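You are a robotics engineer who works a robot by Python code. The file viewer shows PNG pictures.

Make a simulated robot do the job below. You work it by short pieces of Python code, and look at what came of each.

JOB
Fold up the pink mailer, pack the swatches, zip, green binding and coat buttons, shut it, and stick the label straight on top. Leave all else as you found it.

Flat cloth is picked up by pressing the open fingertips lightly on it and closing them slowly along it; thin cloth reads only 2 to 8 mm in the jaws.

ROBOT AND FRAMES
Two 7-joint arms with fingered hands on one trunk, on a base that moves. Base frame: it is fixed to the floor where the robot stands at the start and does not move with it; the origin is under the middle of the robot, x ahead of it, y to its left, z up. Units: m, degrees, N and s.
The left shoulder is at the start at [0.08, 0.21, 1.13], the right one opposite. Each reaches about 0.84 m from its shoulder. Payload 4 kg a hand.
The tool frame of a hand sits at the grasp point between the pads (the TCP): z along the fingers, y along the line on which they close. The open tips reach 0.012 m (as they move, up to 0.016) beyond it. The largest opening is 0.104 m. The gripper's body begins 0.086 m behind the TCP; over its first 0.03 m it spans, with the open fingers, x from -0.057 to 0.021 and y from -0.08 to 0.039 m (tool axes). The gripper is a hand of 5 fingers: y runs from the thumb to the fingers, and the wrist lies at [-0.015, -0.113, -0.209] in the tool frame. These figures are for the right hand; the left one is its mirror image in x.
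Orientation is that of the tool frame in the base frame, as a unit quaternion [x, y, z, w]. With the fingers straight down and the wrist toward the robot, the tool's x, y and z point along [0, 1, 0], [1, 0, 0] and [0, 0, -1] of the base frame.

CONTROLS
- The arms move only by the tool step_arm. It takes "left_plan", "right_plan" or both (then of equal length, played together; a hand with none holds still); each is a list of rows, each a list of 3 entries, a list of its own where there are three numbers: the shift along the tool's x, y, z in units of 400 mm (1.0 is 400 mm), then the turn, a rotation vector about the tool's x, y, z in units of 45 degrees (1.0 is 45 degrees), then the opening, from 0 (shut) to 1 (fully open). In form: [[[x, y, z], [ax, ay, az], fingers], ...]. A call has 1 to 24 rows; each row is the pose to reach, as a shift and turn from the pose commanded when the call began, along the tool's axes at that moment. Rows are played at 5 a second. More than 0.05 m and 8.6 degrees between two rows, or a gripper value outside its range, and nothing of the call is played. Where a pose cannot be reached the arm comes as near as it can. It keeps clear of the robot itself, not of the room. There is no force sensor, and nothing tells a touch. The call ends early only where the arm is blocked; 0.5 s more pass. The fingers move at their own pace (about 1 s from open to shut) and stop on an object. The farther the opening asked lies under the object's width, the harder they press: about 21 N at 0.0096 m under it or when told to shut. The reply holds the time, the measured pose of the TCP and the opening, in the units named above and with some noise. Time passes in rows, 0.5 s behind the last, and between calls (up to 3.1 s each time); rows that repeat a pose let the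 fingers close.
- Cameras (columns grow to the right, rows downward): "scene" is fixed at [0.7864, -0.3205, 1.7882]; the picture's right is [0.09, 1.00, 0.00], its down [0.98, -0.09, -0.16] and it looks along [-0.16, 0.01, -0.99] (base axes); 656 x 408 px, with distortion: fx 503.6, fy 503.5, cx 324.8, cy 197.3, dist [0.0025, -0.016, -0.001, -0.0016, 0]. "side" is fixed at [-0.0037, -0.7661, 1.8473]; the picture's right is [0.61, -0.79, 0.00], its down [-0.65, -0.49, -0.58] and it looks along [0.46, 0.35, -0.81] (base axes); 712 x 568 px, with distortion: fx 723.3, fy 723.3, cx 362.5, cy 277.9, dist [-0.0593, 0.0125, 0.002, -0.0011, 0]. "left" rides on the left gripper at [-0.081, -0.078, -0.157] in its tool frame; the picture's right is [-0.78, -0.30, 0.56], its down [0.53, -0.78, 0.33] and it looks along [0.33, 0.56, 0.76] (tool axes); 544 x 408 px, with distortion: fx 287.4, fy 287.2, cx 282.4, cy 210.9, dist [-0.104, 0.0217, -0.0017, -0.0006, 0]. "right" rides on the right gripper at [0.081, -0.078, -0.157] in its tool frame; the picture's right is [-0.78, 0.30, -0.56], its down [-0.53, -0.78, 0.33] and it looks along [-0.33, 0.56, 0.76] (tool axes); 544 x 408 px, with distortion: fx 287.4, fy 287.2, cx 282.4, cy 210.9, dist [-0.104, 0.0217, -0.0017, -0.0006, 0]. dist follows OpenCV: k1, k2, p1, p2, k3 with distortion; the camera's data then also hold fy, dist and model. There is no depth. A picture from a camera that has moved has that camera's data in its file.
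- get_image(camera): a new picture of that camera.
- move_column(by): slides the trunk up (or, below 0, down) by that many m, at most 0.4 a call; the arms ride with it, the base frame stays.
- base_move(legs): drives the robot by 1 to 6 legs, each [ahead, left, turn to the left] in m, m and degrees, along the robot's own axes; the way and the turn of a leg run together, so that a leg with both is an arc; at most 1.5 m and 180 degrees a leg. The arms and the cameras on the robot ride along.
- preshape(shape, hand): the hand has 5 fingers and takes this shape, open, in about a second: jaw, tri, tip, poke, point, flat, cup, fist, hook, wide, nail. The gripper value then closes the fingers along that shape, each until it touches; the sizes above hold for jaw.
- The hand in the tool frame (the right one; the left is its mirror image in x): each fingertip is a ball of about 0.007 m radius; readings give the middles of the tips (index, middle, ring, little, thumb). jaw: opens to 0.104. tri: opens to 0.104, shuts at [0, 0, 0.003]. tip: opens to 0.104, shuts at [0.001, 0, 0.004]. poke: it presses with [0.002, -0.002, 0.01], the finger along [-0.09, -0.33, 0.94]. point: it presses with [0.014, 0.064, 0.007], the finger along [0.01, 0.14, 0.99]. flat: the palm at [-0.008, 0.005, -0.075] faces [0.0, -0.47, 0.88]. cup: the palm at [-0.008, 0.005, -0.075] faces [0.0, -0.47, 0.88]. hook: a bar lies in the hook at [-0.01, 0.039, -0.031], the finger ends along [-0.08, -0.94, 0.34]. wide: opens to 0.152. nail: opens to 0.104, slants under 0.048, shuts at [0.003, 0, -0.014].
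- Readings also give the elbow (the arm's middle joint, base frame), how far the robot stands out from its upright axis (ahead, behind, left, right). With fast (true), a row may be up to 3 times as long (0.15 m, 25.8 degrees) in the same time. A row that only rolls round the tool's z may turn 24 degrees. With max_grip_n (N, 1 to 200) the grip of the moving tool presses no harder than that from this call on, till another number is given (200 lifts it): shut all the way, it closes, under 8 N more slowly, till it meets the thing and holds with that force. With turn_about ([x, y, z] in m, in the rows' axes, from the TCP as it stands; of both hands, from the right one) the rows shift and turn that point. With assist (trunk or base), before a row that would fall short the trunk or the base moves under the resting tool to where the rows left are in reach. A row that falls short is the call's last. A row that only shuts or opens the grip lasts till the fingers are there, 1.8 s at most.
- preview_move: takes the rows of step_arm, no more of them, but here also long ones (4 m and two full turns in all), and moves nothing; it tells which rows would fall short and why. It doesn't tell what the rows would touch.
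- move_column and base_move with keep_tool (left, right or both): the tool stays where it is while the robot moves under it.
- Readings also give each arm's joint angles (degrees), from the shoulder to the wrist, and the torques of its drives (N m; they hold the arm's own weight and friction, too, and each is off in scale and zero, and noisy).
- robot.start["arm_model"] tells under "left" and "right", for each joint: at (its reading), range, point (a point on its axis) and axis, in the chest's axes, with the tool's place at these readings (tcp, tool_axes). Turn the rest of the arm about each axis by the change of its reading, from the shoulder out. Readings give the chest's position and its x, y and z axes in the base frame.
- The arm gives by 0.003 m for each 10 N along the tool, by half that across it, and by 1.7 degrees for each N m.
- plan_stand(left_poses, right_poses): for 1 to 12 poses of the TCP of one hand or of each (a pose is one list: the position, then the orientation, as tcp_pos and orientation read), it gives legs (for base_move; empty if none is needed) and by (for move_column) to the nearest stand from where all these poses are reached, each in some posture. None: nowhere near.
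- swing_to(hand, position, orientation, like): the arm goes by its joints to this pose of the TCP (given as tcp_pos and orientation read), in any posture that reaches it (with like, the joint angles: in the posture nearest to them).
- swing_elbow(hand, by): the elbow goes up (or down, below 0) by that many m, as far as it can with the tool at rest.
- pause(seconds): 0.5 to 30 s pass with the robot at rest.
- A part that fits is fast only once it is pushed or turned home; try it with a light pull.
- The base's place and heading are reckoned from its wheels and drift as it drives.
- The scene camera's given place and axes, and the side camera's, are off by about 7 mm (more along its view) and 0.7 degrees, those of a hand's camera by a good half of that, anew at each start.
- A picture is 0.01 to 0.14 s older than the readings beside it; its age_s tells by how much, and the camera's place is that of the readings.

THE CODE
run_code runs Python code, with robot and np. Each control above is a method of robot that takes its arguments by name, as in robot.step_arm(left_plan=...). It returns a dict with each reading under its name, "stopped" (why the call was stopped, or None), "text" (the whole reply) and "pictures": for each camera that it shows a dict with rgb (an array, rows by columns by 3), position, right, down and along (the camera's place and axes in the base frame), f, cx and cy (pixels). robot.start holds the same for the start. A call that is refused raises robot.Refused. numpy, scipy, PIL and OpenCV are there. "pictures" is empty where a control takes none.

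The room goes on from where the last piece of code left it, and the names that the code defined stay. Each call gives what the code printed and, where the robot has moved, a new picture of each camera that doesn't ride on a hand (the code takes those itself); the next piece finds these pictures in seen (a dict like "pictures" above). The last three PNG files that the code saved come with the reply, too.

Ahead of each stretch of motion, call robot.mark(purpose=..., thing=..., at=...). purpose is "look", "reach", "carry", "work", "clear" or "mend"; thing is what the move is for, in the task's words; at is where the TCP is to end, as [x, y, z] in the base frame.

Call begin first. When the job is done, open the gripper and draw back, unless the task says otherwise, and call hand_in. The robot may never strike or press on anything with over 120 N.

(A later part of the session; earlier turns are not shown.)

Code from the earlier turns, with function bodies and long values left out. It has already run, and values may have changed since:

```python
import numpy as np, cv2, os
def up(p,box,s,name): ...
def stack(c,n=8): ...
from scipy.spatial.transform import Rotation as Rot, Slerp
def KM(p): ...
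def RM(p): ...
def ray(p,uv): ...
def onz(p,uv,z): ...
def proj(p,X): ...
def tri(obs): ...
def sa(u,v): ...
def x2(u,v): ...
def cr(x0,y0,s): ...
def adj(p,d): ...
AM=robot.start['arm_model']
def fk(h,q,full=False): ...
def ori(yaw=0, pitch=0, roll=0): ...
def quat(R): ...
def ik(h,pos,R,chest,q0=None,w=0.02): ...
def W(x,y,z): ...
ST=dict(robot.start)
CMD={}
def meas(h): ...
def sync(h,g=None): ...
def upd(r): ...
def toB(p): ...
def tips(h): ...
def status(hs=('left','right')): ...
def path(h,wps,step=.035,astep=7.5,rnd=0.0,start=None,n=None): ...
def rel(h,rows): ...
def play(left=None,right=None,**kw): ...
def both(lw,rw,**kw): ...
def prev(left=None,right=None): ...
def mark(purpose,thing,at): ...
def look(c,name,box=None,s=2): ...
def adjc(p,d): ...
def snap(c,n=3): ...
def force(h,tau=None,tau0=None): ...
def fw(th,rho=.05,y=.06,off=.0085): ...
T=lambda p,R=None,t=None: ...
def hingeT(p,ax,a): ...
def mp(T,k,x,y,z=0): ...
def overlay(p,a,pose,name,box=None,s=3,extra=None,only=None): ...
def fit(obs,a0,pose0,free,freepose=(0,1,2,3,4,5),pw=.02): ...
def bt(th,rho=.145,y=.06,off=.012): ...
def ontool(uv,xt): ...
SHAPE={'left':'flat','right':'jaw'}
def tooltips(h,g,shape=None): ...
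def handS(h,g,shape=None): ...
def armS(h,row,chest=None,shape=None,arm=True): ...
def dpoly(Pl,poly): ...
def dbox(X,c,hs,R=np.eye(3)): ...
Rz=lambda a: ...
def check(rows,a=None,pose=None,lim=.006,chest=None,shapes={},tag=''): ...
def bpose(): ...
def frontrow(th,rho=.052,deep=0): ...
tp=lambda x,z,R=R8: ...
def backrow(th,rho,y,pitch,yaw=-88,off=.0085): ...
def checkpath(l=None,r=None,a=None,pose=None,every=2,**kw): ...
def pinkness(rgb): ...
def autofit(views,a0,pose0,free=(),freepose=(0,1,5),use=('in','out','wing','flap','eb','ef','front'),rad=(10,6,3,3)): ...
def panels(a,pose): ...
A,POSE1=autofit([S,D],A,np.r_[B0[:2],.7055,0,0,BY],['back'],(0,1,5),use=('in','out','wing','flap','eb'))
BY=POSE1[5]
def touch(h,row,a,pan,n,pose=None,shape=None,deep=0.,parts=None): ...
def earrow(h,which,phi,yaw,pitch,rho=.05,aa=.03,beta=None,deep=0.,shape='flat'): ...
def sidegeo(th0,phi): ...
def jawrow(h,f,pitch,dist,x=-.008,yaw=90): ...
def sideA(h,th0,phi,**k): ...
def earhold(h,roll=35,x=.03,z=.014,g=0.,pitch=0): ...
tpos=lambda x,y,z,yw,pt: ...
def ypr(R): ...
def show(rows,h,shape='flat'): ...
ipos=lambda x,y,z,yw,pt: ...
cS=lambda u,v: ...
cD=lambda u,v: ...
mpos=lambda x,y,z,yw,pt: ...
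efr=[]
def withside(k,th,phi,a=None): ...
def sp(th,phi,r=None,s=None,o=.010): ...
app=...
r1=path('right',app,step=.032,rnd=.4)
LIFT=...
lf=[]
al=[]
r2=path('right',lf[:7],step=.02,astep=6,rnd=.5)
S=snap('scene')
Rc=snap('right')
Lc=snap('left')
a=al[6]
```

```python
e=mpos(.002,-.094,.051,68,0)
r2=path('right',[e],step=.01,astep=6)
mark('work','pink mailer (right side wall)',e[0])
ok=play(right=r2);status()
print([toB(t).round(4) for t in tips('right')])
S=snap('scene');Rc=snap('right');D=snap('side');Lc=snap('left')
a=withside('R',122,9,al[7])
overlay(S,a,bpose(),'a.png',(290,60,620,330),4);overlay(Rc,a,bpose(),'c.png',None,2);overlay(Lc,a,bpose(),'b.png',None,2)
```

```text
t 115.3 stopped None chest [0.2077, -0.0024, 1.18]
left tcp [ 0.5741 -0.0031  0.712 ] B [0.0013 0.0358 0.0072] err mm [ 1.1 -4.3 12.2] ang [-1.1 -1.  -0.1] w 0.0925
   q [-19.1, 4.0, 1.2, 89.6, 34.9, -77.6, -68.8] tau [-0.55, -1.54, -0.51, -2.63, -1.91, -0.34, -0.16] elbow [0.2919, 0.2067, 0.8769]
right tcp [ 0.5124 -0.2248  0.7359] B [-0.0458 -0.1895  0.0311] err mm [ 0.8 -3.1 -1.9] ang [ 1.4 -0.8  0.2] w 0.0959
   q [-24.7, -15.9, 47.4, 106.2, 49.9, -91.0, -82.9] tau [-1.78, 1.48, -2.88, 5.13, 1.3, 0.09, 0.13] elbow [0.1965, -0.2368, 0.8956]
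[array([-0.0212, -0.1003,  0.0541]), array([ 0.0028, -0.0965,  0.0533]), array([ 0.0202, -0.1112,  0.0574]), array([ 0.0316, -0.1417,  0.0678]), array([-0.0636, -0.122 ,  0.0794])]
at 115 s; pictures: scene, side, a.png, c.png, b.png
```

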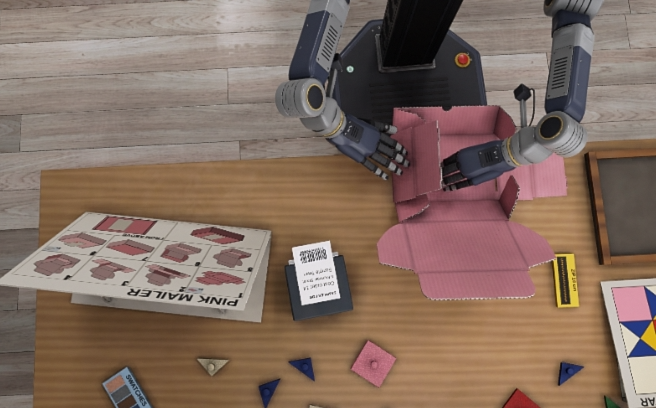

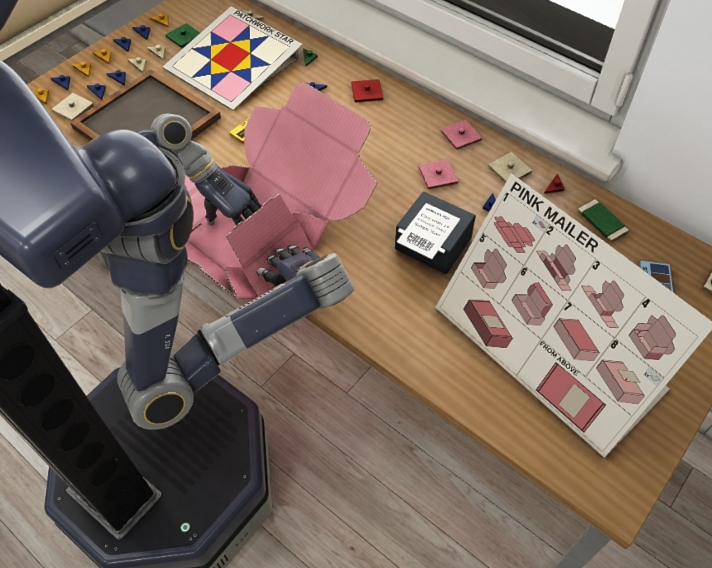

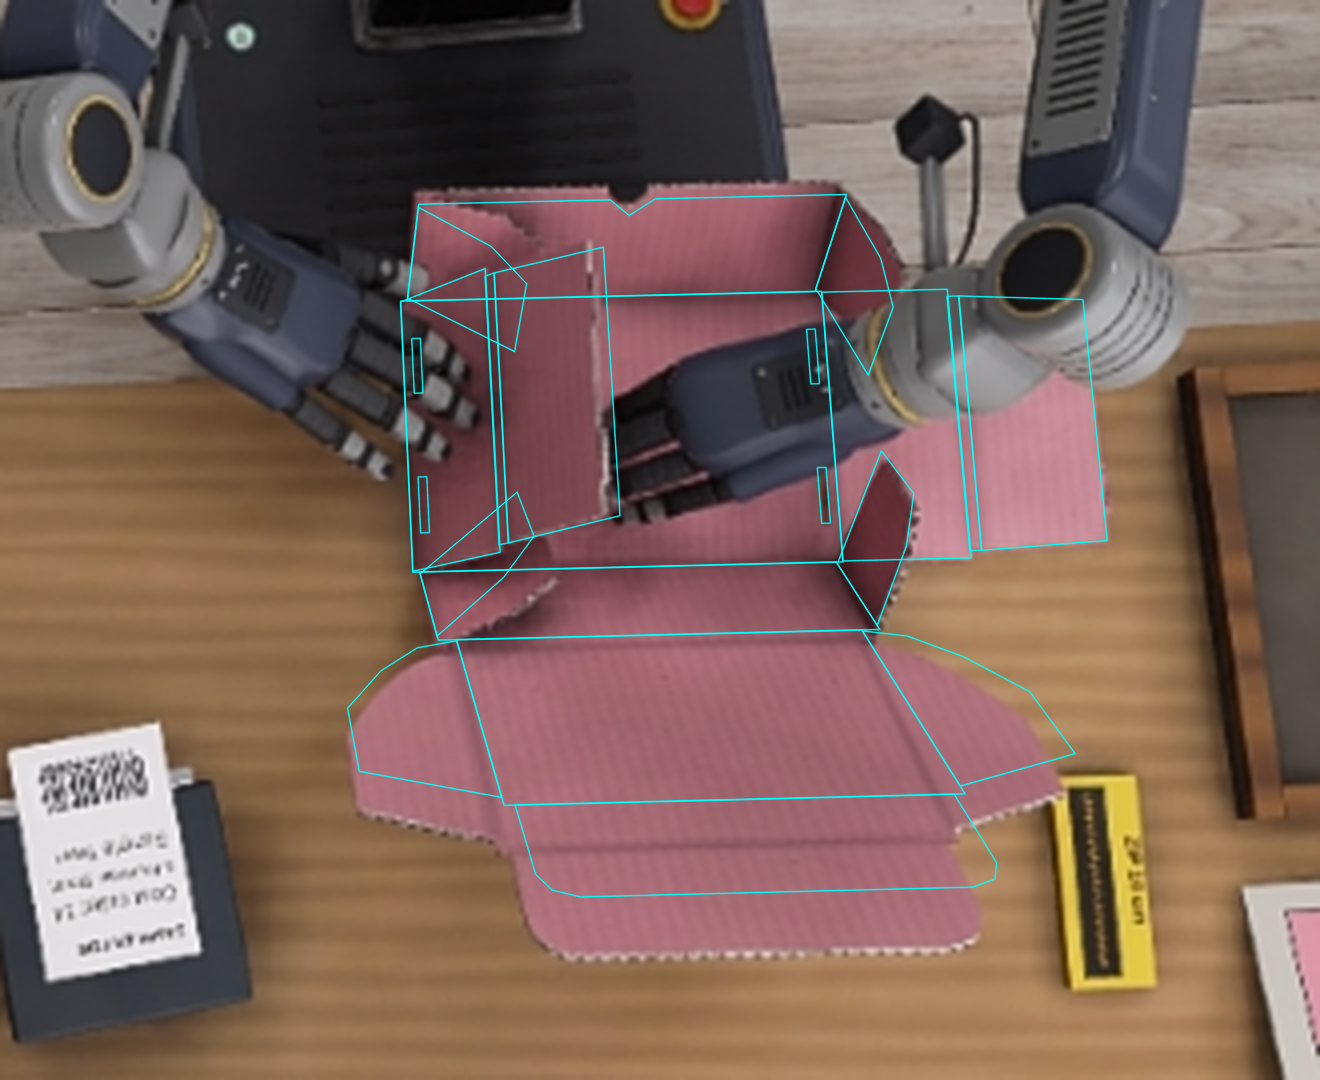

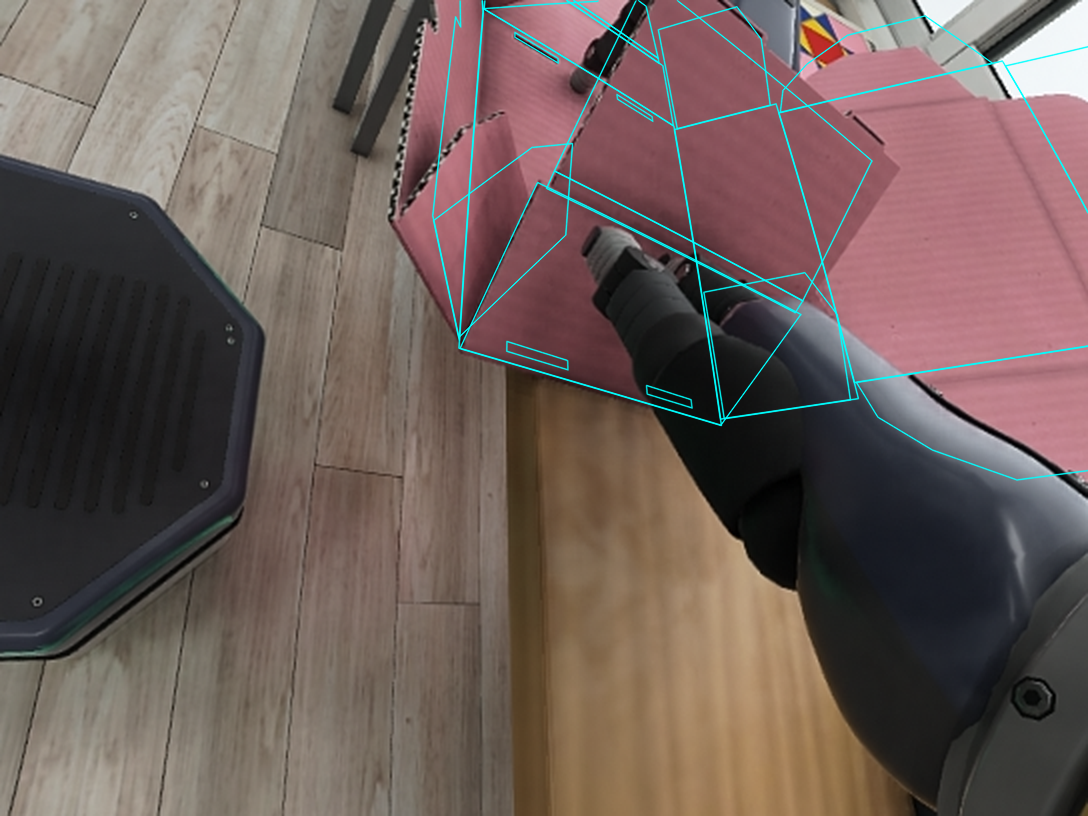

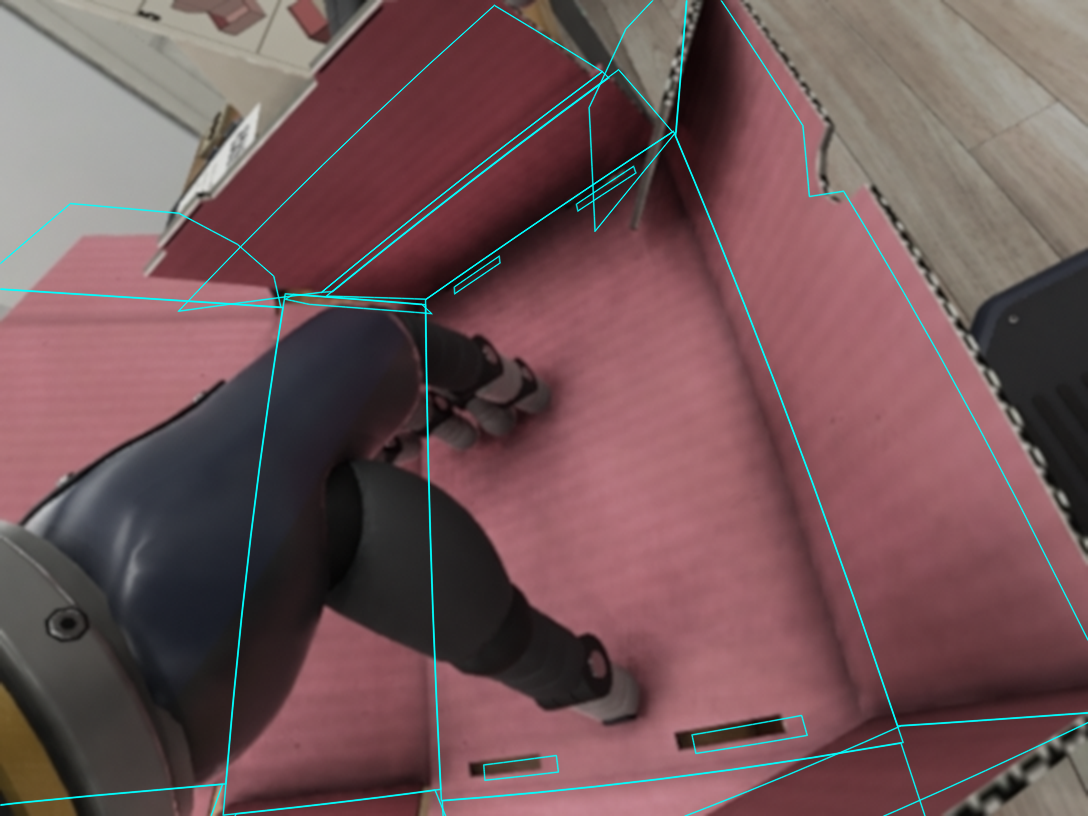

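```python
wp=[mpos(.002,-.12,.053,68,1),mpos(0,-.145,.052,67,4),mpos(-.003,-.175,.055,65,12),mpos(-.005,-.19,.075,62,20)]
r2=path('right',wp,step=.022,astep=6,rnd=.5);print(len(r2))
a=withside('R',60,6);checkpath(None,r2[-3:],a,bpose(),every=1,lim=.02)
mark('clear','pink mailer (right side wall)',wp[-1][0])
ok=play(right=r2);status()
if ok:
    upd(robot.preshape(shape='jaw',hand='right'));SHAPE['right']='jaw';CMD['right'][2]=1.
S=snap('scene');Rc=snap('right');D=snap('side');Lc=snap('left')
a['back']=48;a['front']=55
overlay(S,a,bpose(),'a.png',(290,60,620,330),4);overlay(Rc,a,bpose(),'c.png',None,2);overlay(Lc,a,bpose(),'b.png',None,2)
```

```text
6
0 l/table:middleTip-13,indexTip-12,thumbTip-11,ringTip-9 | l/base:ringTip-5,thumbTip-3,index-3,middle-2 | l/outL:thumb+15,thumbTip+15 | r/outR:indexTip+8,middleTip+8,index+17,middle+18 | r/ribR:indexTip+7,middleTip+8,index+15,middle+15 | r/inR:indexTip+7,middleTip+8,index+14,middle+15 | hands middle-middleTip 141
1 l/table:middleTip-13,indexTip-12,thumbTip-11,ringTip-9 | l/base:ringTip-5,thumbTip-3,index-3,middle-2 | l/outL:thumb+15,thumbTip+15 | r/outR:indexTip+19,middleTip+19 | r/ribR:indexTip+16,middleTip+17 | r/inR:indexTip+15,middleTip+15 | hands middle-middleTip 155
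2 l/table:middleTip-13,indexTip-12,thumbTip-11,ringTip-9 | l/base:ringTip-5,thumbTip-3,index-3,middle-2 | l/outL:thumb+15,thumbTip+15 | r/inR:indexTip+18,middleTip+19 | hands middle-middleTip 167
t 117.2 stopped None chest [0.2086, -0.0013, 1.1789]
left tcp [ 0.5743 -0.0029  0.712 ] B [0.0015 0.036  0.0072] err mm [ 1.3 -4.1 12.2] ang [-1.1 -0.9 -0.1] w 0.0926
   q [-19.2, 4.1, 1.2, 89.8, 34.9, -77.8, -68.6] tau [0.02, -1.78, -0.06, -2.5, -2.26, -0.35, -0.16] elbow [0.2912, 0.2106, 0.8783]
right tcp [ 0.4978 -0.3008  0.724 ] B [-0.0554 -0.2663  0.0192] err mm [ 1.9 -0.5 -3.3] ang [ 0.4 -0.2  0.3] w 0.0001
   q [-19.4, 1.3, 83.7, 86.4, 50.1, -115.0, -112.2] tau [0.18, 1.53, 0.08, 5.3, 0.83, -0.57, 0.1] elbow [0.2876, -0.1885, 0.8816]
at 126 s; pictures: scene, side, a.png, c.png, b.png
```

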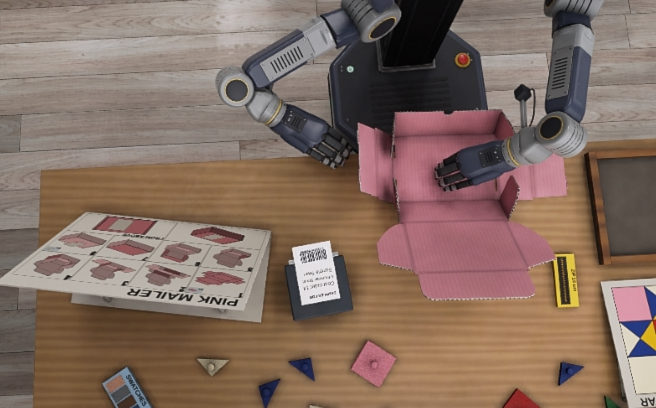

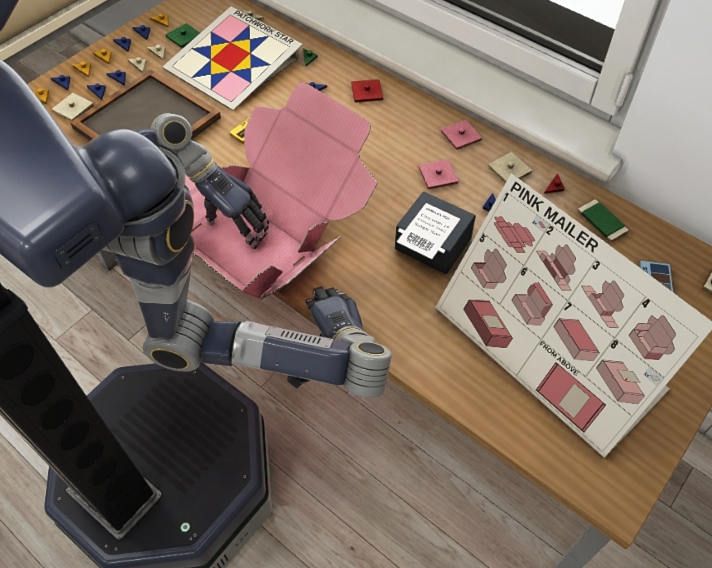

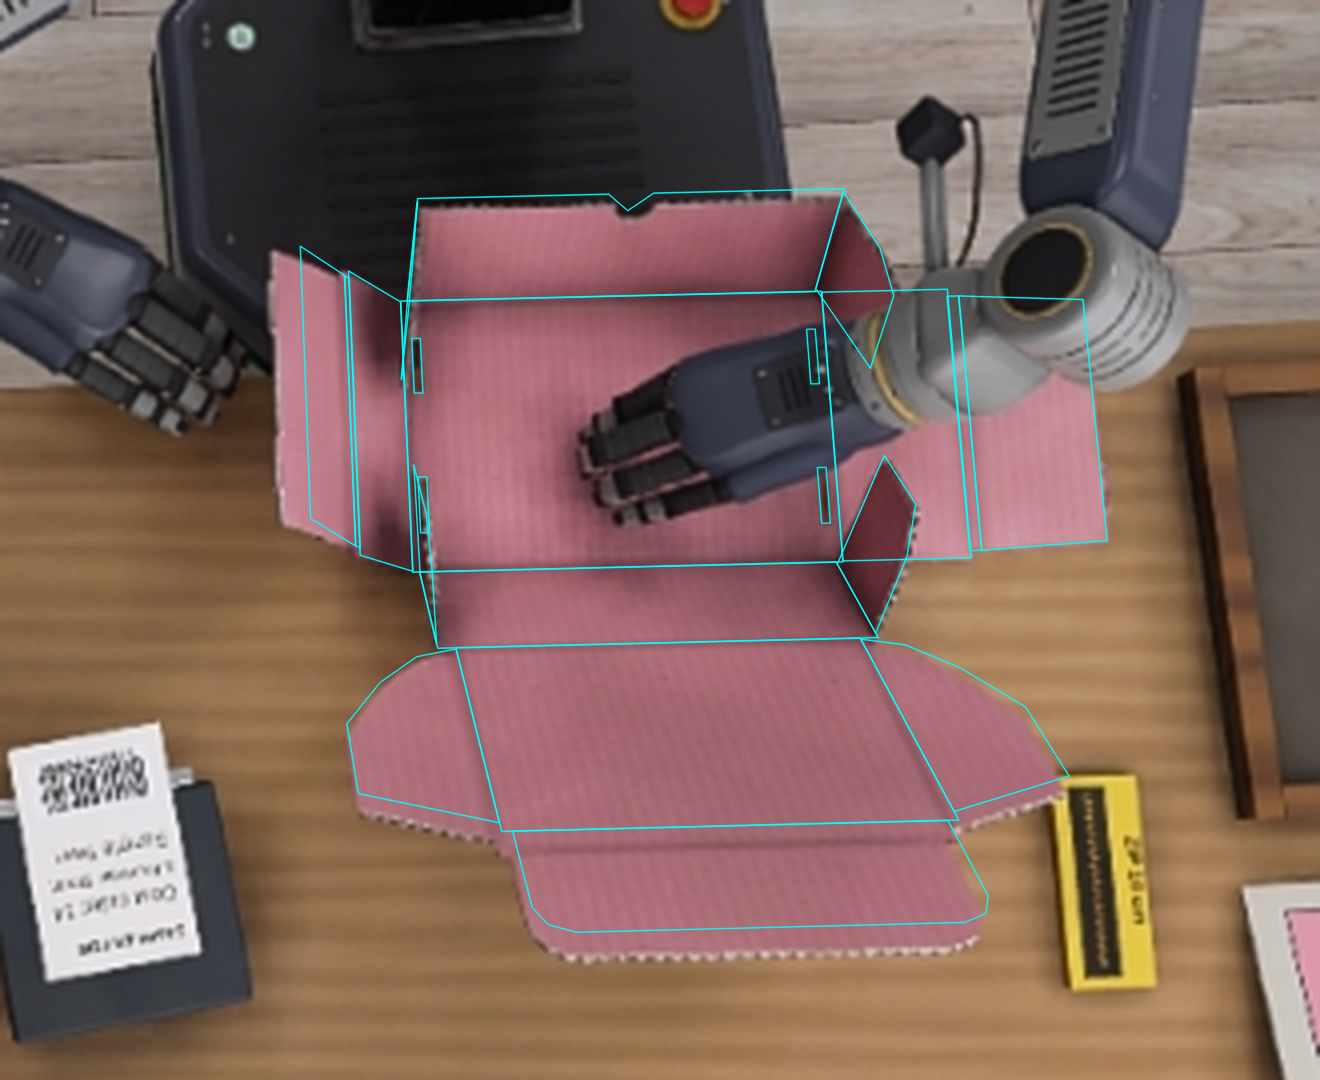

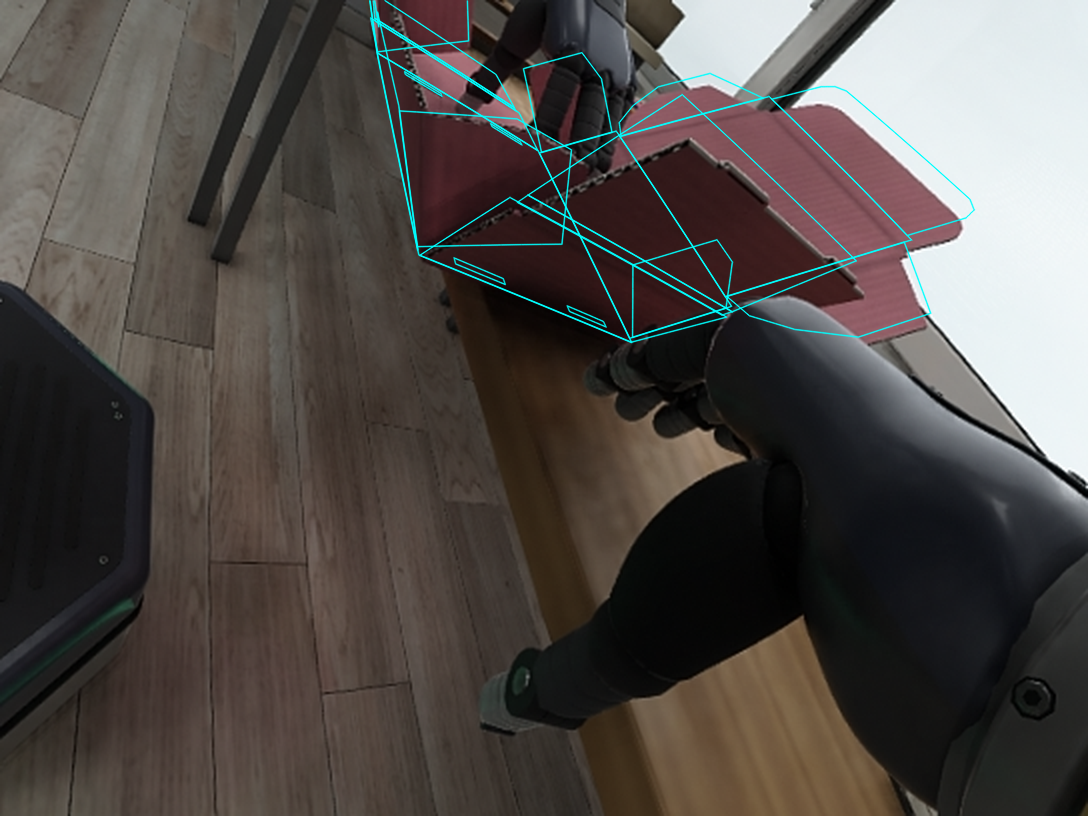

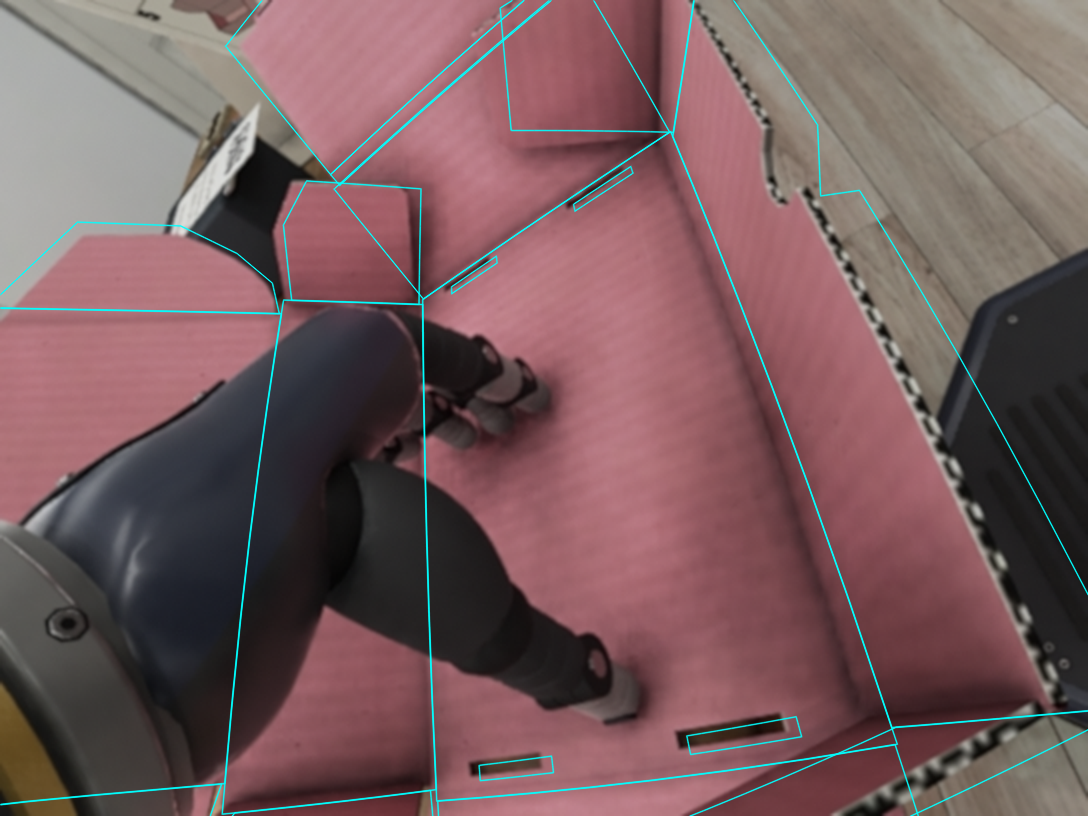

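```python
a=withside('R',57,-3);a.update(back=45,front=62,ebR=86,efR=84,efL=78,ebL=79)
a2,ps=autofit([S,D],a,POSE1,free=('back','front','outR','inR','lid'),freepose=(0,1,5),use=('in','out','wing','flap','front'))
A.update(a2);print(A)
def rori(h,yaw,pitch,roll):
    s=1 if h=='left' else -1
    return Rz(BY)@Rot.from_euler('y',-roll,degrees=True).as_matrix()@ori(-s*yaw,pitch)
def jrow(h,f,pitch,dist,x=-.008,yaw=90,roll=0):
    s=1 if h=='left' else -1;g=(dist-.015)/.104;R=rori(h,yaw,pitch,roll);t=tooltips(h,g,'jaw')
    ft=np.array([0,t[1,1],t[1,2]])
    return [W(x,s*f[0],f[1])-R@ft,R,g]
for cz in(1.18,1.24,1.30):
    ch=np.array([.209,0,cz])
    for th,ph,pt,d in[(57,-3,25,.07),(90,60,24,.07),(90,90,24,.071),(90,135,7,.058),(90,178,0,.028)]:
        o=[]
        for yw,ro in((90,0),(90,15),(75,0),(75,15)):
            row=jrow('right',sidegeo(th,ph)[1](.05),pt,d,0,yw,ro);q=ik('right',row[0],row[1],ch,ST['right_joint angles']);o.append(f'{q[0][4:]}{q[1]}')
        print(cz,th,ph,*o)
    for ro,x,z in((-7,.055,.044),(38,.03,.014)):
        row=[W(x,.117,z),rori('left',90,0,ro),0];print('L',ik('left',row[0],row[1],ch,ST['left_joint angles']))
print(AM['right']['range'])
print([k for k in robot.start.keys()])
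```

```text
{'back': 47.3, 'front': 63.2, 'outR': 54.1, 'inR': 7.6, 'lid': -3.3} [ 0.5709 -0.0381  0.7055  0.      0.     -3.909 ] n 186 med 0.36
{'front': np.float64(63.1724372583755), 'back': np.float64(47.315245790803246), 'lid': np.float64(-3.3168747175971682), 'flap': 0, 'wingL': 0, 'wingR': 0, 'efL': 78, 'efR': 84, 'ebL': 79, 'ebR': 86, 'outL': 0, 'outR': np.float64(54.11031180896249), 'ribL': 0, 'ribR': -1.5, 'inL': 0, 'inR': np.float64(7.5921302949879435), 'hz': 0.0}
1.18 57 -3 [  78. -114. -100.]0.0 [  75. -114. -114.]0.1 [  69. -114.  -96.]0.1 [  69. -114. -113.]0.2
1.18 90 60 [  60. -114.  -93.]0.1 [  63. -108. -106.]0.0 [ 68. -96. -84.]0.0 [  76.  -85. -100.]0.0
1.18 90 90 [  53. -114.  -99.]0.0 [  65. -100. -108.]0.0 [ 69. -90. -86.]0.0 [  77.  -80. -103.]0.0
1.18 90 135 [  39. -106.  -95.]0.0 [ 52. -86. -98.]0.0 [ 49. -87. -77.]0.0 [ 56. -69. -89.]0.0
1.18 90 178 [  33. -103.  -95.]0.0 [ 46. -82. -96.]0.0 [ 41. -88. -76.]0.0 [ 47. -68. -85.]0.0
L (array([  -6.,   23.,    4.,   74.,   36., -102.,  -82.]), np.float64(0.0), np.float64(0.0), array([0.39, 0.2 , 0.9 ]))
L (array([ -16.,  -14.,   10.,   99.,   47.,  -56., -116.]), np.float64(0.0), np.float64(0.0), array([0.2 , 0.23, 0.89]))
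1.24 57 -3 [  65. -114. -113.]0.1 [  62. -114. -127.]0.1 [  55. -114. -110.]0.1 [  57. -114. -127.]0.1
1.24 90 60 [  46. -114. -108.]0.0 [  64. -100. -115.]0.0 [ 68. -90. -94.]0.0 [  77.  -80. -111.]0.0
1.24 90 90 [  47. -109. -111.]0.0 [  65.  -94. -118.]0.0 [ 69. -84. -97.]0.0 [  78.  -76. -114.]0.0
1.24 90 135 [  40.  -96. -101.]0.0 [  54.  -77. -106.]0.0 [ 51. -78. -84.]0.0 [ 59. -62. -98.]0.0
1.24 90 178 [  34.  -92. -100.]0.0 [  47.  -72. -103.]0.0 [ 42. -78. -83.]0.0 [ 50. -60. -93.]0.0
L (array([ -6.,  22.,   4.,  64.,  36., -93., -89.]), np.float64(0.0), np.float64(0.0), array([0.38, 0.2 , 0.95]))
L (array([ -16.,  -12.,    9.,   87.,   53.,  -48., -127.]), np.float64(0.0), np.float64(0.0), array([0.21, 0.23, 0.95]))
1.3 57 -3 [  42. -114. -129.]0.0 [  41. -114. -144.]0.0 [  32. -114. -128.]0.0 [  38. -113. -143.]0.0
1.3 90 60 [  41. -108. -119.]0.0 [  60.  -95. -126.]0.0 [  68.  -85. -104.]0.0 [  78.  -77. -121.]0.0
1.3 90 90 [  40. -104. -122.]0.0 [  61.  -91. -129.]0.0 [  68.  -81. -107.]0.0 [  79.  -73. -125.]0.0
1.3 90 135 [  37.  -89. -110.]0.0 [  55.  -70. -115.]0.0 [ 52. -71. -93.]0.0 [  20.  -87. -144.]0.0
1.3 90 178 [  31.  -84. -109.]0.0 [  49.  -64. -112.]0.0 [ 43. -70. -91.]0.0 [  55.  -52. -102.]0.0
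L (array([ -6.,  23.,   3.,  51.,  36., -84., -96.]), np.float64(0.0), np.float64(0.0), array([0.39, 0.2 , 1.02]))
L (array([ -14.,   -9.,    8.,   73.,   61.,  -43., -140.]), np.float64(0.0), np.float64(0.0), array([0.22, 0.22, 1.01]))
[[-107.0, 107.0], [-66.0, 124.0], [-147.0, 147.0], [2.0, 147.0], [-164.0, 164.0], [-115.0, 115.0], [-172.0, 172.0]]
['stopped', 'text', 't', 'left_tcp_pos', 'left_orientation', 'left_grip_width', 'left_shape', 'left_fingertips', 'left_joint angles', 'left_joint torques', 'left_elbow', 'right_tcp_pos', 'right_orientation', 'right_grip_width', 'right_shape', 'right_fingertips', 'right_joint angles', 'right_joint torques', 'right_elbow', 'trunk travel left (down, up)', 'robot x, y, heading', 'stands out', 'chest position', 'chest axes', 'pictures', 'arm_model']
at 126 s; pictures: none, as the robot has not moved
```

```python
B0=np.r_[ps[:2],.7048];BY=float(ps[5]);A['ribR']=A['inR']=2.5;A['outR']=55
def H(p,R):
    T=np.eye(4);T[:3,:3]=R;T[:3,3]=p;return T
af=dict(A);af.update(back=90,ebL=86,front=90,efL=84,lid=0)
Tf,_=panels(af,bpose())
pf=mp(Tf,'ebL',.076+.015,.1133+.046,-.0014);Rf=Rz(-4)@rori('left',90,0,38)
print(toB(pf))
HE=np.linalg.inv(Tf['ebL'])@H(pf,Rf)
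def earpose(beta,e,g):
    a=dict(A);a.update(back=beta,ebL=e);T=panels(a,bpose())[0]['ebL']@HE;return [T[:3,3],T[:3,:3],g],a
for beta,e,g in((47,80,.5),(47,80,.02),(60,81,.02),(72,83,.02),(80,85,.02),(85,86,.02),(89,86,.02)):
    row,a=earpose(beta,e,g)
    # smallest front angle that the hand leaves free
    for fr in np.arange(63,100,.5):
        a['front']=fr;a['efL']=80;T_,P=panels(a,bpose());Sx,N,_=armS('left',row,arm=False)
        d=dpoly((Sx[:,:3]-T_['efL'][:3,3])@T_['efL'][:3,:3],P['efL'])-Sx[:,3]
        if d.min()>0: break
    print(beta,'front',fr,N[d.argmin()],toB(row[0]),end=' ');check({'left':row},a,bpose(),lim=.006)
P0,_=earpose(47,80,.5)
Rl=lambda yw:rori('left',yw,0,0)
lw=[[W(0,.04,.03),Rl(81),.88],[W(.008,.066,.048),Rl(86),.55],[W(.012,.118,.049),Rl(92),.5],[P0[0]+W(-.022,.001,.004)-B0,P0[1],.5],P0]
l=path('left',lw,step=.025,astep=6,rnd=.5);print(len(l));checkpath(l,None,A,bpose(),every=1,lim=.012)
```

```text
[0.0302 0.1179 0.015 ]
47 front 63.0 indexTip [0.0533 0.1227 0.0417]  
47 front 63.0 indexTip [0.0533 0.1227 0.0417]  l/ebL:indexTip-0,middleTip-0,ringTip+1,thumbTip+1
60 front 63.0 index [0.0443 0.1219 0.0356]  l/ebL:middleTip-0,indexTip-0,ringTip+1,thumbTip+1
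72 front 63.0 palm [0.0374 0.1203 0.0283]  l/ebL:indexTip-0,middleTip-0,ringTip+1,thumbTip+1
80 front 63.0 palm [0.0336 0.1187 0.0227]  l/ebL:middleTip-0,indexTip-0,ringTip+1,thumbTip+1
85 front 63.0 palm [0.0317 0.1179 0.0189]  l/base:indexTip+5 | l/efL:palm+5 | l/ebL:indexTip-0,middleTip-0,ringTip+1,thumbTip+1
89 front 79.5 palm [0.0305 0.1179 0.0158]  l/table:indexTip+5 | l/base:indexTip+2 | l/efL:palm+0 | l/ebL:middleTip-0,indexTip-0,ringTip+1,thumbTip+1 | l/outL:indexTip+4
8
0 l/table:middleTip+10,indexTip+11,thumbTip+12 | l/base:middleTip+7,indexTip+8,thumbTip+9,ringTip+11 | right IK [ -20.   -1.   81.   87.   54. -113. -109.] 0.0 0.0 | hands middle-indexTip 190
1 right IK [ -20.   -1.   81.   87.   54. -113. -109.] 0.0 0.0 | hands middle-indexTip 202
2 right IK [ -20.   -1.   81.   87.   54. -113. -109.] 0.0 0.0 | hands middle-indexTip 226
3 l/ebL:thumbTip+11 | right IK [ -20.   -1.   81.   87.   54. -113. -109.] 0.0 0.0 | hands middle-indexTip 247
4 right IK [ -20.   -1.   81.   87.   54. -113. -109.] 0.0 0.0 | hands middle-indexTip 268
5 right IK [ -20.   -1.   81.   87.   54. -113. -109.] 0.0 0.0 | hands middle-indexTip 280
6 right IK [ -20.   -1.   81.   87.   54. -113. -109.] 0.0 0.0 | hands middle-indexTip 287
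7 right IK [ -20.   -1.   81.   87.   54. -113. -109.] 0.0 0.0 | hands middle-indexTip 292
at 126 s; pictures: none, as the robot has not moved
```

```python
pf=mp(Tf,'ebL',.076+.016,.1133+.046,-.0014);Rf=Rz(-4)@rori('left',90,0,42)
HE=np.linalg.inv(Tf['ebL'])@H(pf,Rf)
def frontpush(beta,yaw=58,pitch=22,g=.45,y=.085,h=.052,deep=0):
    a=dict(A);a['front']=beta;T_,P=panels(a,bpose());n=-T_['front'][:3,2];X=mp(T_,'front',-.076-h,y,-.01)
    R=ori(BY+yaw,pitch);row=[X-R@tooltips('right',g,'jaw')[2],R,g]
    return touch('right',row,a,'front',n,deep=deep),a
for yaw,pitch in((58,22),(45,15),(70,22),(45,30)):
  print(yaw,pitch)
  for beta,bb,e in((63,47,80),(76,62,82),(89,78,85),(89,88,86)):
    row,a=frontpush(beta,yaw,pitch);rl,a_=earpose(bb,e,0);a.update(back=bb,ebL=e,efL=82)
    print(toB(row[0]),ik('right',row[0],row[1],np.array(ST['chest position']),ST['right_joint angles'])[0],end=' ');check({'right':row,'left':rl},a,bpose(),lim=.003,tag=beta)
  prev(right=[row])
print(ST['stands out'],ST['trunk travel left (down, up)'])
```

```text
58 22
[-0.1646  0.0749  0.0212] [  24.  -54.  -24.  108.   54.  -44. -105.] 63 r/front:little-0 | l/ebL:middleTip-1,indexTip-1,ringTip-0,thumbTip-0 | hands index-forearm 114
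[-0.1501  0.0749  0.033 ] [ 20. -51. -26. 110.  50. -42. -95.] 76 r/front:little-0,littleTip+1 | l/ebL:middleTip-1,indexTip-1,ringTip-0,thumbTip-0 | hands little-palm 106
[-0.1351  0.0749  0.0399] [ 16. -47. -26. 111.  46. -40. -86.] 89 r/front:littleTip-0,little+3 | l/ebL:middleTip-1,indexTip-1,ringTip-0,thumbTip-0 | hands little-palm 61
[-0.1351  0.0749  0.0399] [ 16. -47. -26. 111.  46. -40. -86.] 89 r/front:littleTip-0,little+3 | l/efL:palm+1 | l/ebL:middleTip-1,indexTip-1,ringTip-0,thumbTip-0 | hands littleTip-palm 46
right every row is in reach
right fingertips at the last pose, as now bent (base frame): [[0.469, 0.094, 0.763], [0.483, 0.084, 0.762], [0.496, 0.074, 0.766], [0.502, 0.056, 0.782], [0.408, 0.001, 0.721]]
45 15
[-0.1659  0.083   0.0253] [ 33. -65. -31. 109.  40. -29. -98.] 63 r/front:little-0 | l/ebL:middleTip-1,indexTip-1,ringTip-0,thumbTip-0 | hands palm-forearm 99
[-0.1503  0.083   0.0371] [ 36. -65. -32. 112.  35. -33. -95.] 76 r/front:little-0,littleTip+1 | l/ebL:middleTip-1,indexTip-1,ringTip-0,thumbTip-0 | hands cam-forearm 92
[-0.1353  0.083   0.0436] [ 40. -65. -34. 113.  32. -36. -94.] 89 r/front:littleTip-0,little+3 | l/ebL:middleTip-1,indexTip-1,ringTip-0,thumbTip-0 | hands ring-palm 57
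[-0.1353  0.083   0.0436] [ 40. -65. -34. 113.  32. -36. -94.] 89 r/front:littleTip-0,little+3 | l/efL:palm+1 | l/ebL:middleTip-1,indexTip-1,ringTip-0,thumbTip-0 | hands ring-palm 43
right right hand would fall short: row 1 (row 1: the arm would meet the robot's body; short by 0.022 m and 1.0 degrees; another posture of the arm reaches the last pose; with assist the robot looks for a place from which the rows are in reach)
right fingertips at the last pose, as now bent (base frame): [[0.481, 0.096, 0.76], [0.492, 0.083, 0.759], [0.503, 0.07, 0.763], [0.507, 0.053, 0.78], [0.398, 0.016, 0.731]]
70 22
[-0.1643  0.067   0.0198] [ -1. -41. -17. 108.  54. -44. -88.] 63 r/front:little-0 | l/ebL:middleTip-1,indexTip-1,ringTip-0,thumbTip-0 | hands index-forearm 121
[-0.15    0.067   0.0323] [ -7. -37. -15. 110.  52. -43. -80.] 76 r/front:little-0,littleTip+2 | l/ebL:middleTip-1,indexTip-1,ringTip-0,thumbTip-0 | hands little-palm 105
[-0.1347  0.067   0.0398] [-13. -34. -12. 111.  50. -43. -73.] 89 r/front:littleTip-0,little+3 | l/ebL:middleTip-1,indexTip-1,ringTip-0,thumbTip-0 | hands little-palm 59
[-0.1347  0.067   0.0398] [-13. -34. -12. 111.  50. -43. -73.] 89 r/front:littleTip-0,little+3 | l/efL:palm+1 | l/ebL:middleTip-1,indexTip-1,ringTip-0,thumbTip-0 | hands littleTip-palm 45
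right every row is in reach
right fingertips at the last pose, as now bent (base frame): [[0.458, 0.091, 0.763], [0.473, 0.084, 0.762], [0.489, 0.077, 0.766], [0.498, 0.061, 0.782], [0.418, -0.012, 0.72]]
45 30
[-0.1592  0.0852  0.02  ] [  44.  -65.  -17.  101.   74.  -52. -137.] 63 r/front:little-0 | l/ebL:middleTip-1,indexTip-1,ringTip-0,thumbTip-0 | hands index-forearm 111
[-0.1442  0.0852  0.0305] [-19. -41. -26. 103.  65.   5. -81.] 76 r/front:littleTip-0,little+0 | l/ebL:middleTip-1,indexTip-1,ringTip-0,thumbTip-0 | hands ring-palm 107
[-0.1305  0.0852  0.036 ] [-12. -41. -26. 104.  75.  -1. -94.] 89 r/front:littleTip-0 | l/ebL:middleTip-1,indexTip-1,ringTip-0,thumbTip-0 | hands ring-palm 60
[-0.1305  0.0852  0.036 ] [-12. -41. -26. 104.  75.  -1. -94.] 89 r/front:littleTip-0 | l/efL:palm+1 | l/ebL:middleTip-1,indexTip-1,ringTip-0,thumbTip-0 | hands ring-palm 45
right every row is in reach
right fingertips at the last pose, as now bent (base frame): [[0.482, 0.094, 0.767], [0.493, 0.082, 0.766], [0.504, 0.068, 0.77], [0.504, 0.048, 0.784], [0.407, 0.022, 0.709]]
[0.428, 0.27, 0.292, 0.517] [-0.554, 0.286]
at 135 s; pictures: scene, side
```

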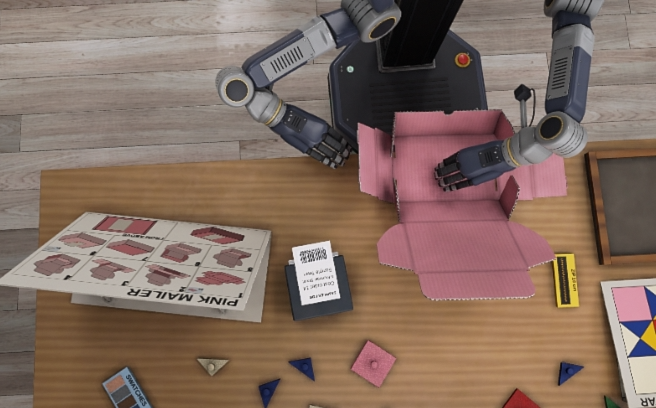

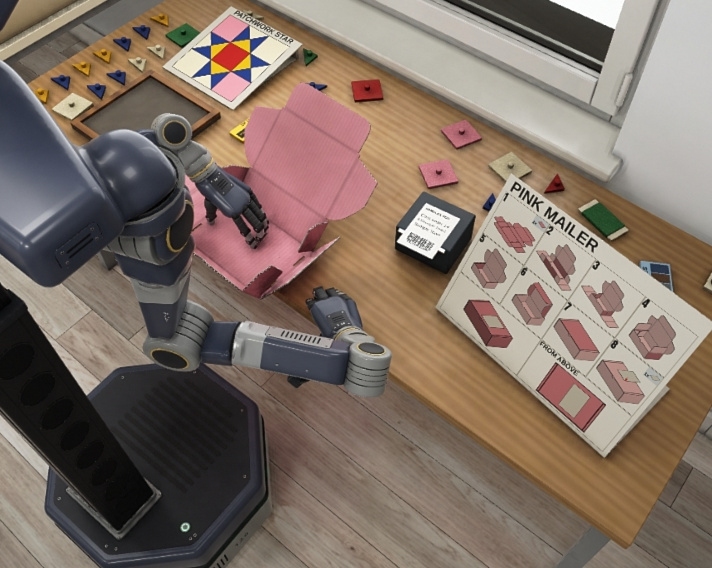

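```python
FP=lambda b,deep=0:frontpush(b,66,20,.45,.098,.038,deep)[0]
f0=FP(63,-.008)
print([toB(f0[0]+f0[1]@t).round(3) for t in tooltips('right',.45,'jaw')])
f1=FP(89);print([toB(f1[0]+f1[1]@t).round(3) for t in tooltips('right',.45,'jaw')])
P0,_=earpose(47,80,.5)
lw=[[W(0,.04,.03),Rl(81),.88],[W(.008,.066,.048),Rl(86),.55],[W(.012,.118,.049),Rl(92),.5],[P0[0]+W(-.022,.001,.004)-B0,P0[1],.5],P0]
rw=[[W(-.135,-.235,.025),ori(BY+62,18),.7],[W(-.168,-.14,.018),ori(BY+64,18),.45],[f0[0]+W(-.004,-.06,0)-B0,f0[1],.45],f0]
r_=path('right',rw,step=.036,rnd=.8);l=path('left',lw,n=len(r_),rnd=.4);print(len(r_))
checkpath(l,r_,A,bpose(),every=1,lim=.012)
prev(left=l,right=r_+path('right',[FP(76),f1],start=f0,step=.02))
```

```text
[array([-0.165,  0.112,  0.009]), array([-0.15 ,  0.105,  0.009]), array([-0.135,  0.098,  0.013]), array([-0.123,  0.087,  0.027]), array([-0.183,  0.056, -0.011])]
[array([-0.129,  0.112,  0.034]), array([-0.114,  0.105,  0.034]), array([-0.099,  0.098,  0.038]), array([-0.087,  0.087,  0.052]), array([-0.147,  0.056,  0.014])]
12
0 l/table:middleTip+3,indexTip+4,thumbTip+5,ringTip+7 | l/base:middleTip+0,indexTip+1,thumbTip+2,ringTip+4 | hands index-indexTip 192
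1 hands index-middle 198
2 hands index-middle 198
3 hands index-middle 192
4 hands index-ring 188
5 r/front:little+4,littleTip+11 | r/efR:little+5 | hands index-ring 180
6 l/ebL:thumbTip+10 | r/front:little+4 | hands index-ring 170
7 r/front:little+7 | hands index-ring 160
8 r/front:little+9 | hands index-ring 152
9 r/front:little+10 | hands index-little 144
10 r/front:little+9 | hands index-little 143
11 r/front:little+7 | hands forearm-index 118
left every row is in reach
left fingertips at the last pose, as now bent (base frame): [[0.615, 0.029, 0.75], [0.632, 0.026, 0.752], [0.649, 0.021, 0.754], [0.665, 0.023, 0.769], [0.642, 0.136, 0.738]]
right every row is in reach
right fingertips at the last pose, as now bent (base frame): [[0.462, 0.105, 0.748], [0.477, 0.098, 0.747], [0.492, 0.089, 0.751], [0.5, 0.073, 0.768], [0.414, 0.004, 0.709]]
at 138 s; pictures: scene, side
```

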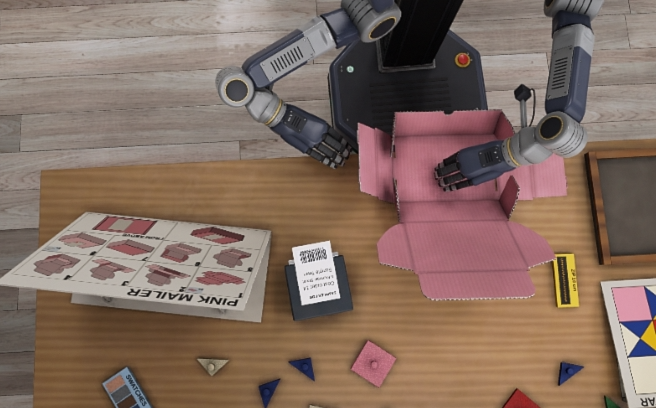

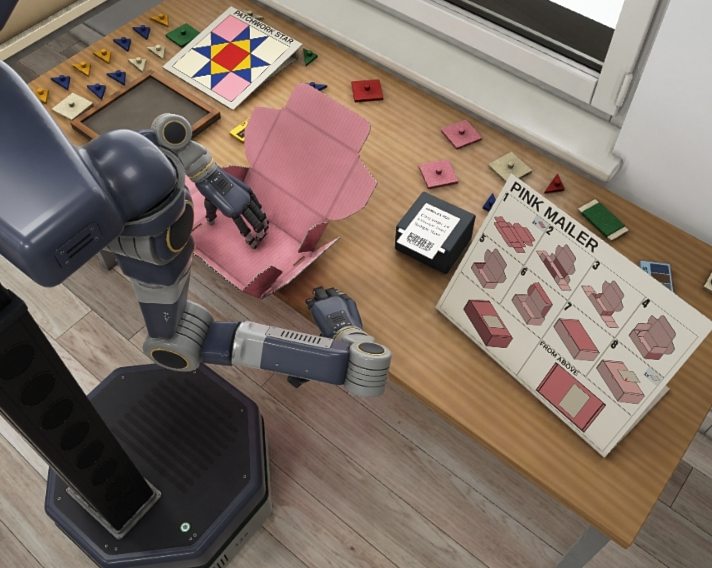

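```python
a=dict(A);T_,P=panels(a,bpose())
f0=touch('right',[f1[0]+W(-.025,0,-.008)-B0,f1[1],.45],a,'front',Rz(BY)@np.array([-1,0,0]),deep=-.009);print(toB(f0[0]),toB(f1[0]))
rw=[[W(-.14,-.235,.025),ori(BY+62,18),.7],[W(-.182,-.15,.022),ori(BY+65,18),.45],[f0[0]+W(-.008,-.06,0)-B0,f0[1],.45],f0]
r_=path('right',rw,step=.036,rnd=.8);l=path('left',lw,n=len(r_),rnd=.4);print(len(r_))
checkpath(l,r_,A,bpose(),every=1,lim=.012)
mark('reach','pink mailer (back left ear and front wall)',P0[0])
ok=play(l,r_);status()
S=snap('scene');Rc=snap('right');D=snap('side');Lc=snap('left')
overlay(S,A,bpose(),'a.png',(290,60,620,330),4);overlay(Rc,A,bpose(),'c.png',None,2);overlay(Lc,A,bpose(),'b.png',None,2)
```

```text
[-0.1732  0.0822  0.0189] [-0.1357  0.0822  0.0269]
12
0 l/table:middleTip+3,indexTip+4,thumbTip+5,ringTip+7 | l/base:middleTip+0,indexTip+1,thumbTip+2,ringTip+4 | hands index-indexTip 193
1 hands index-middle 200
2 hands index-middle 203
3 hands index-middle 201
4 hands index-ring 199
5 hands index-ring 191
6 l/ebL:thumbTip+10 | hands index-ring 179
7 hands index-ring 168
8 hands index-little 157
9 hands index-little 148
10 hands forearm-index 133
11 r/front:little+8 | hands forearm-index 107
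t 141.9 stopped None chest [0.2101, 0.0013, 1.1801]
left tcp [0.6315 0.0809 0.7457] B [0.0523 0.1228 0.0409] err mm [-1.6  0.3 -1.5] ang [-0.1  0.  -0.1] w 0.0514
   q [-5.3, 21.2, 8.0, 74.5, 40.9, -103.9, -95.8] tau [-0.26, 9.34, 0.04, 5.65, 0.93, -0.16, 0.04] elbow [0.3773, 0.1965, 0.8931]
right tcp [0.4036 0.0529 0.7239] B [-0.1731  0.0794  0.0191] err mm [-0.1 -2.9  0.2] ang [-0.   0.3  0.4] w 0.0472
   q [17.4, -49.1, -24.6, 108.8, 47.6, -47.0, -96.1] tau [-0.03, -3.63, -2.95, 5.63, 0.79, -0.15, 0.0] elbow [0.058, -0.1488, 0.999]
at 142 s; pictures: scene, side, a.png, c.png, b.png
```

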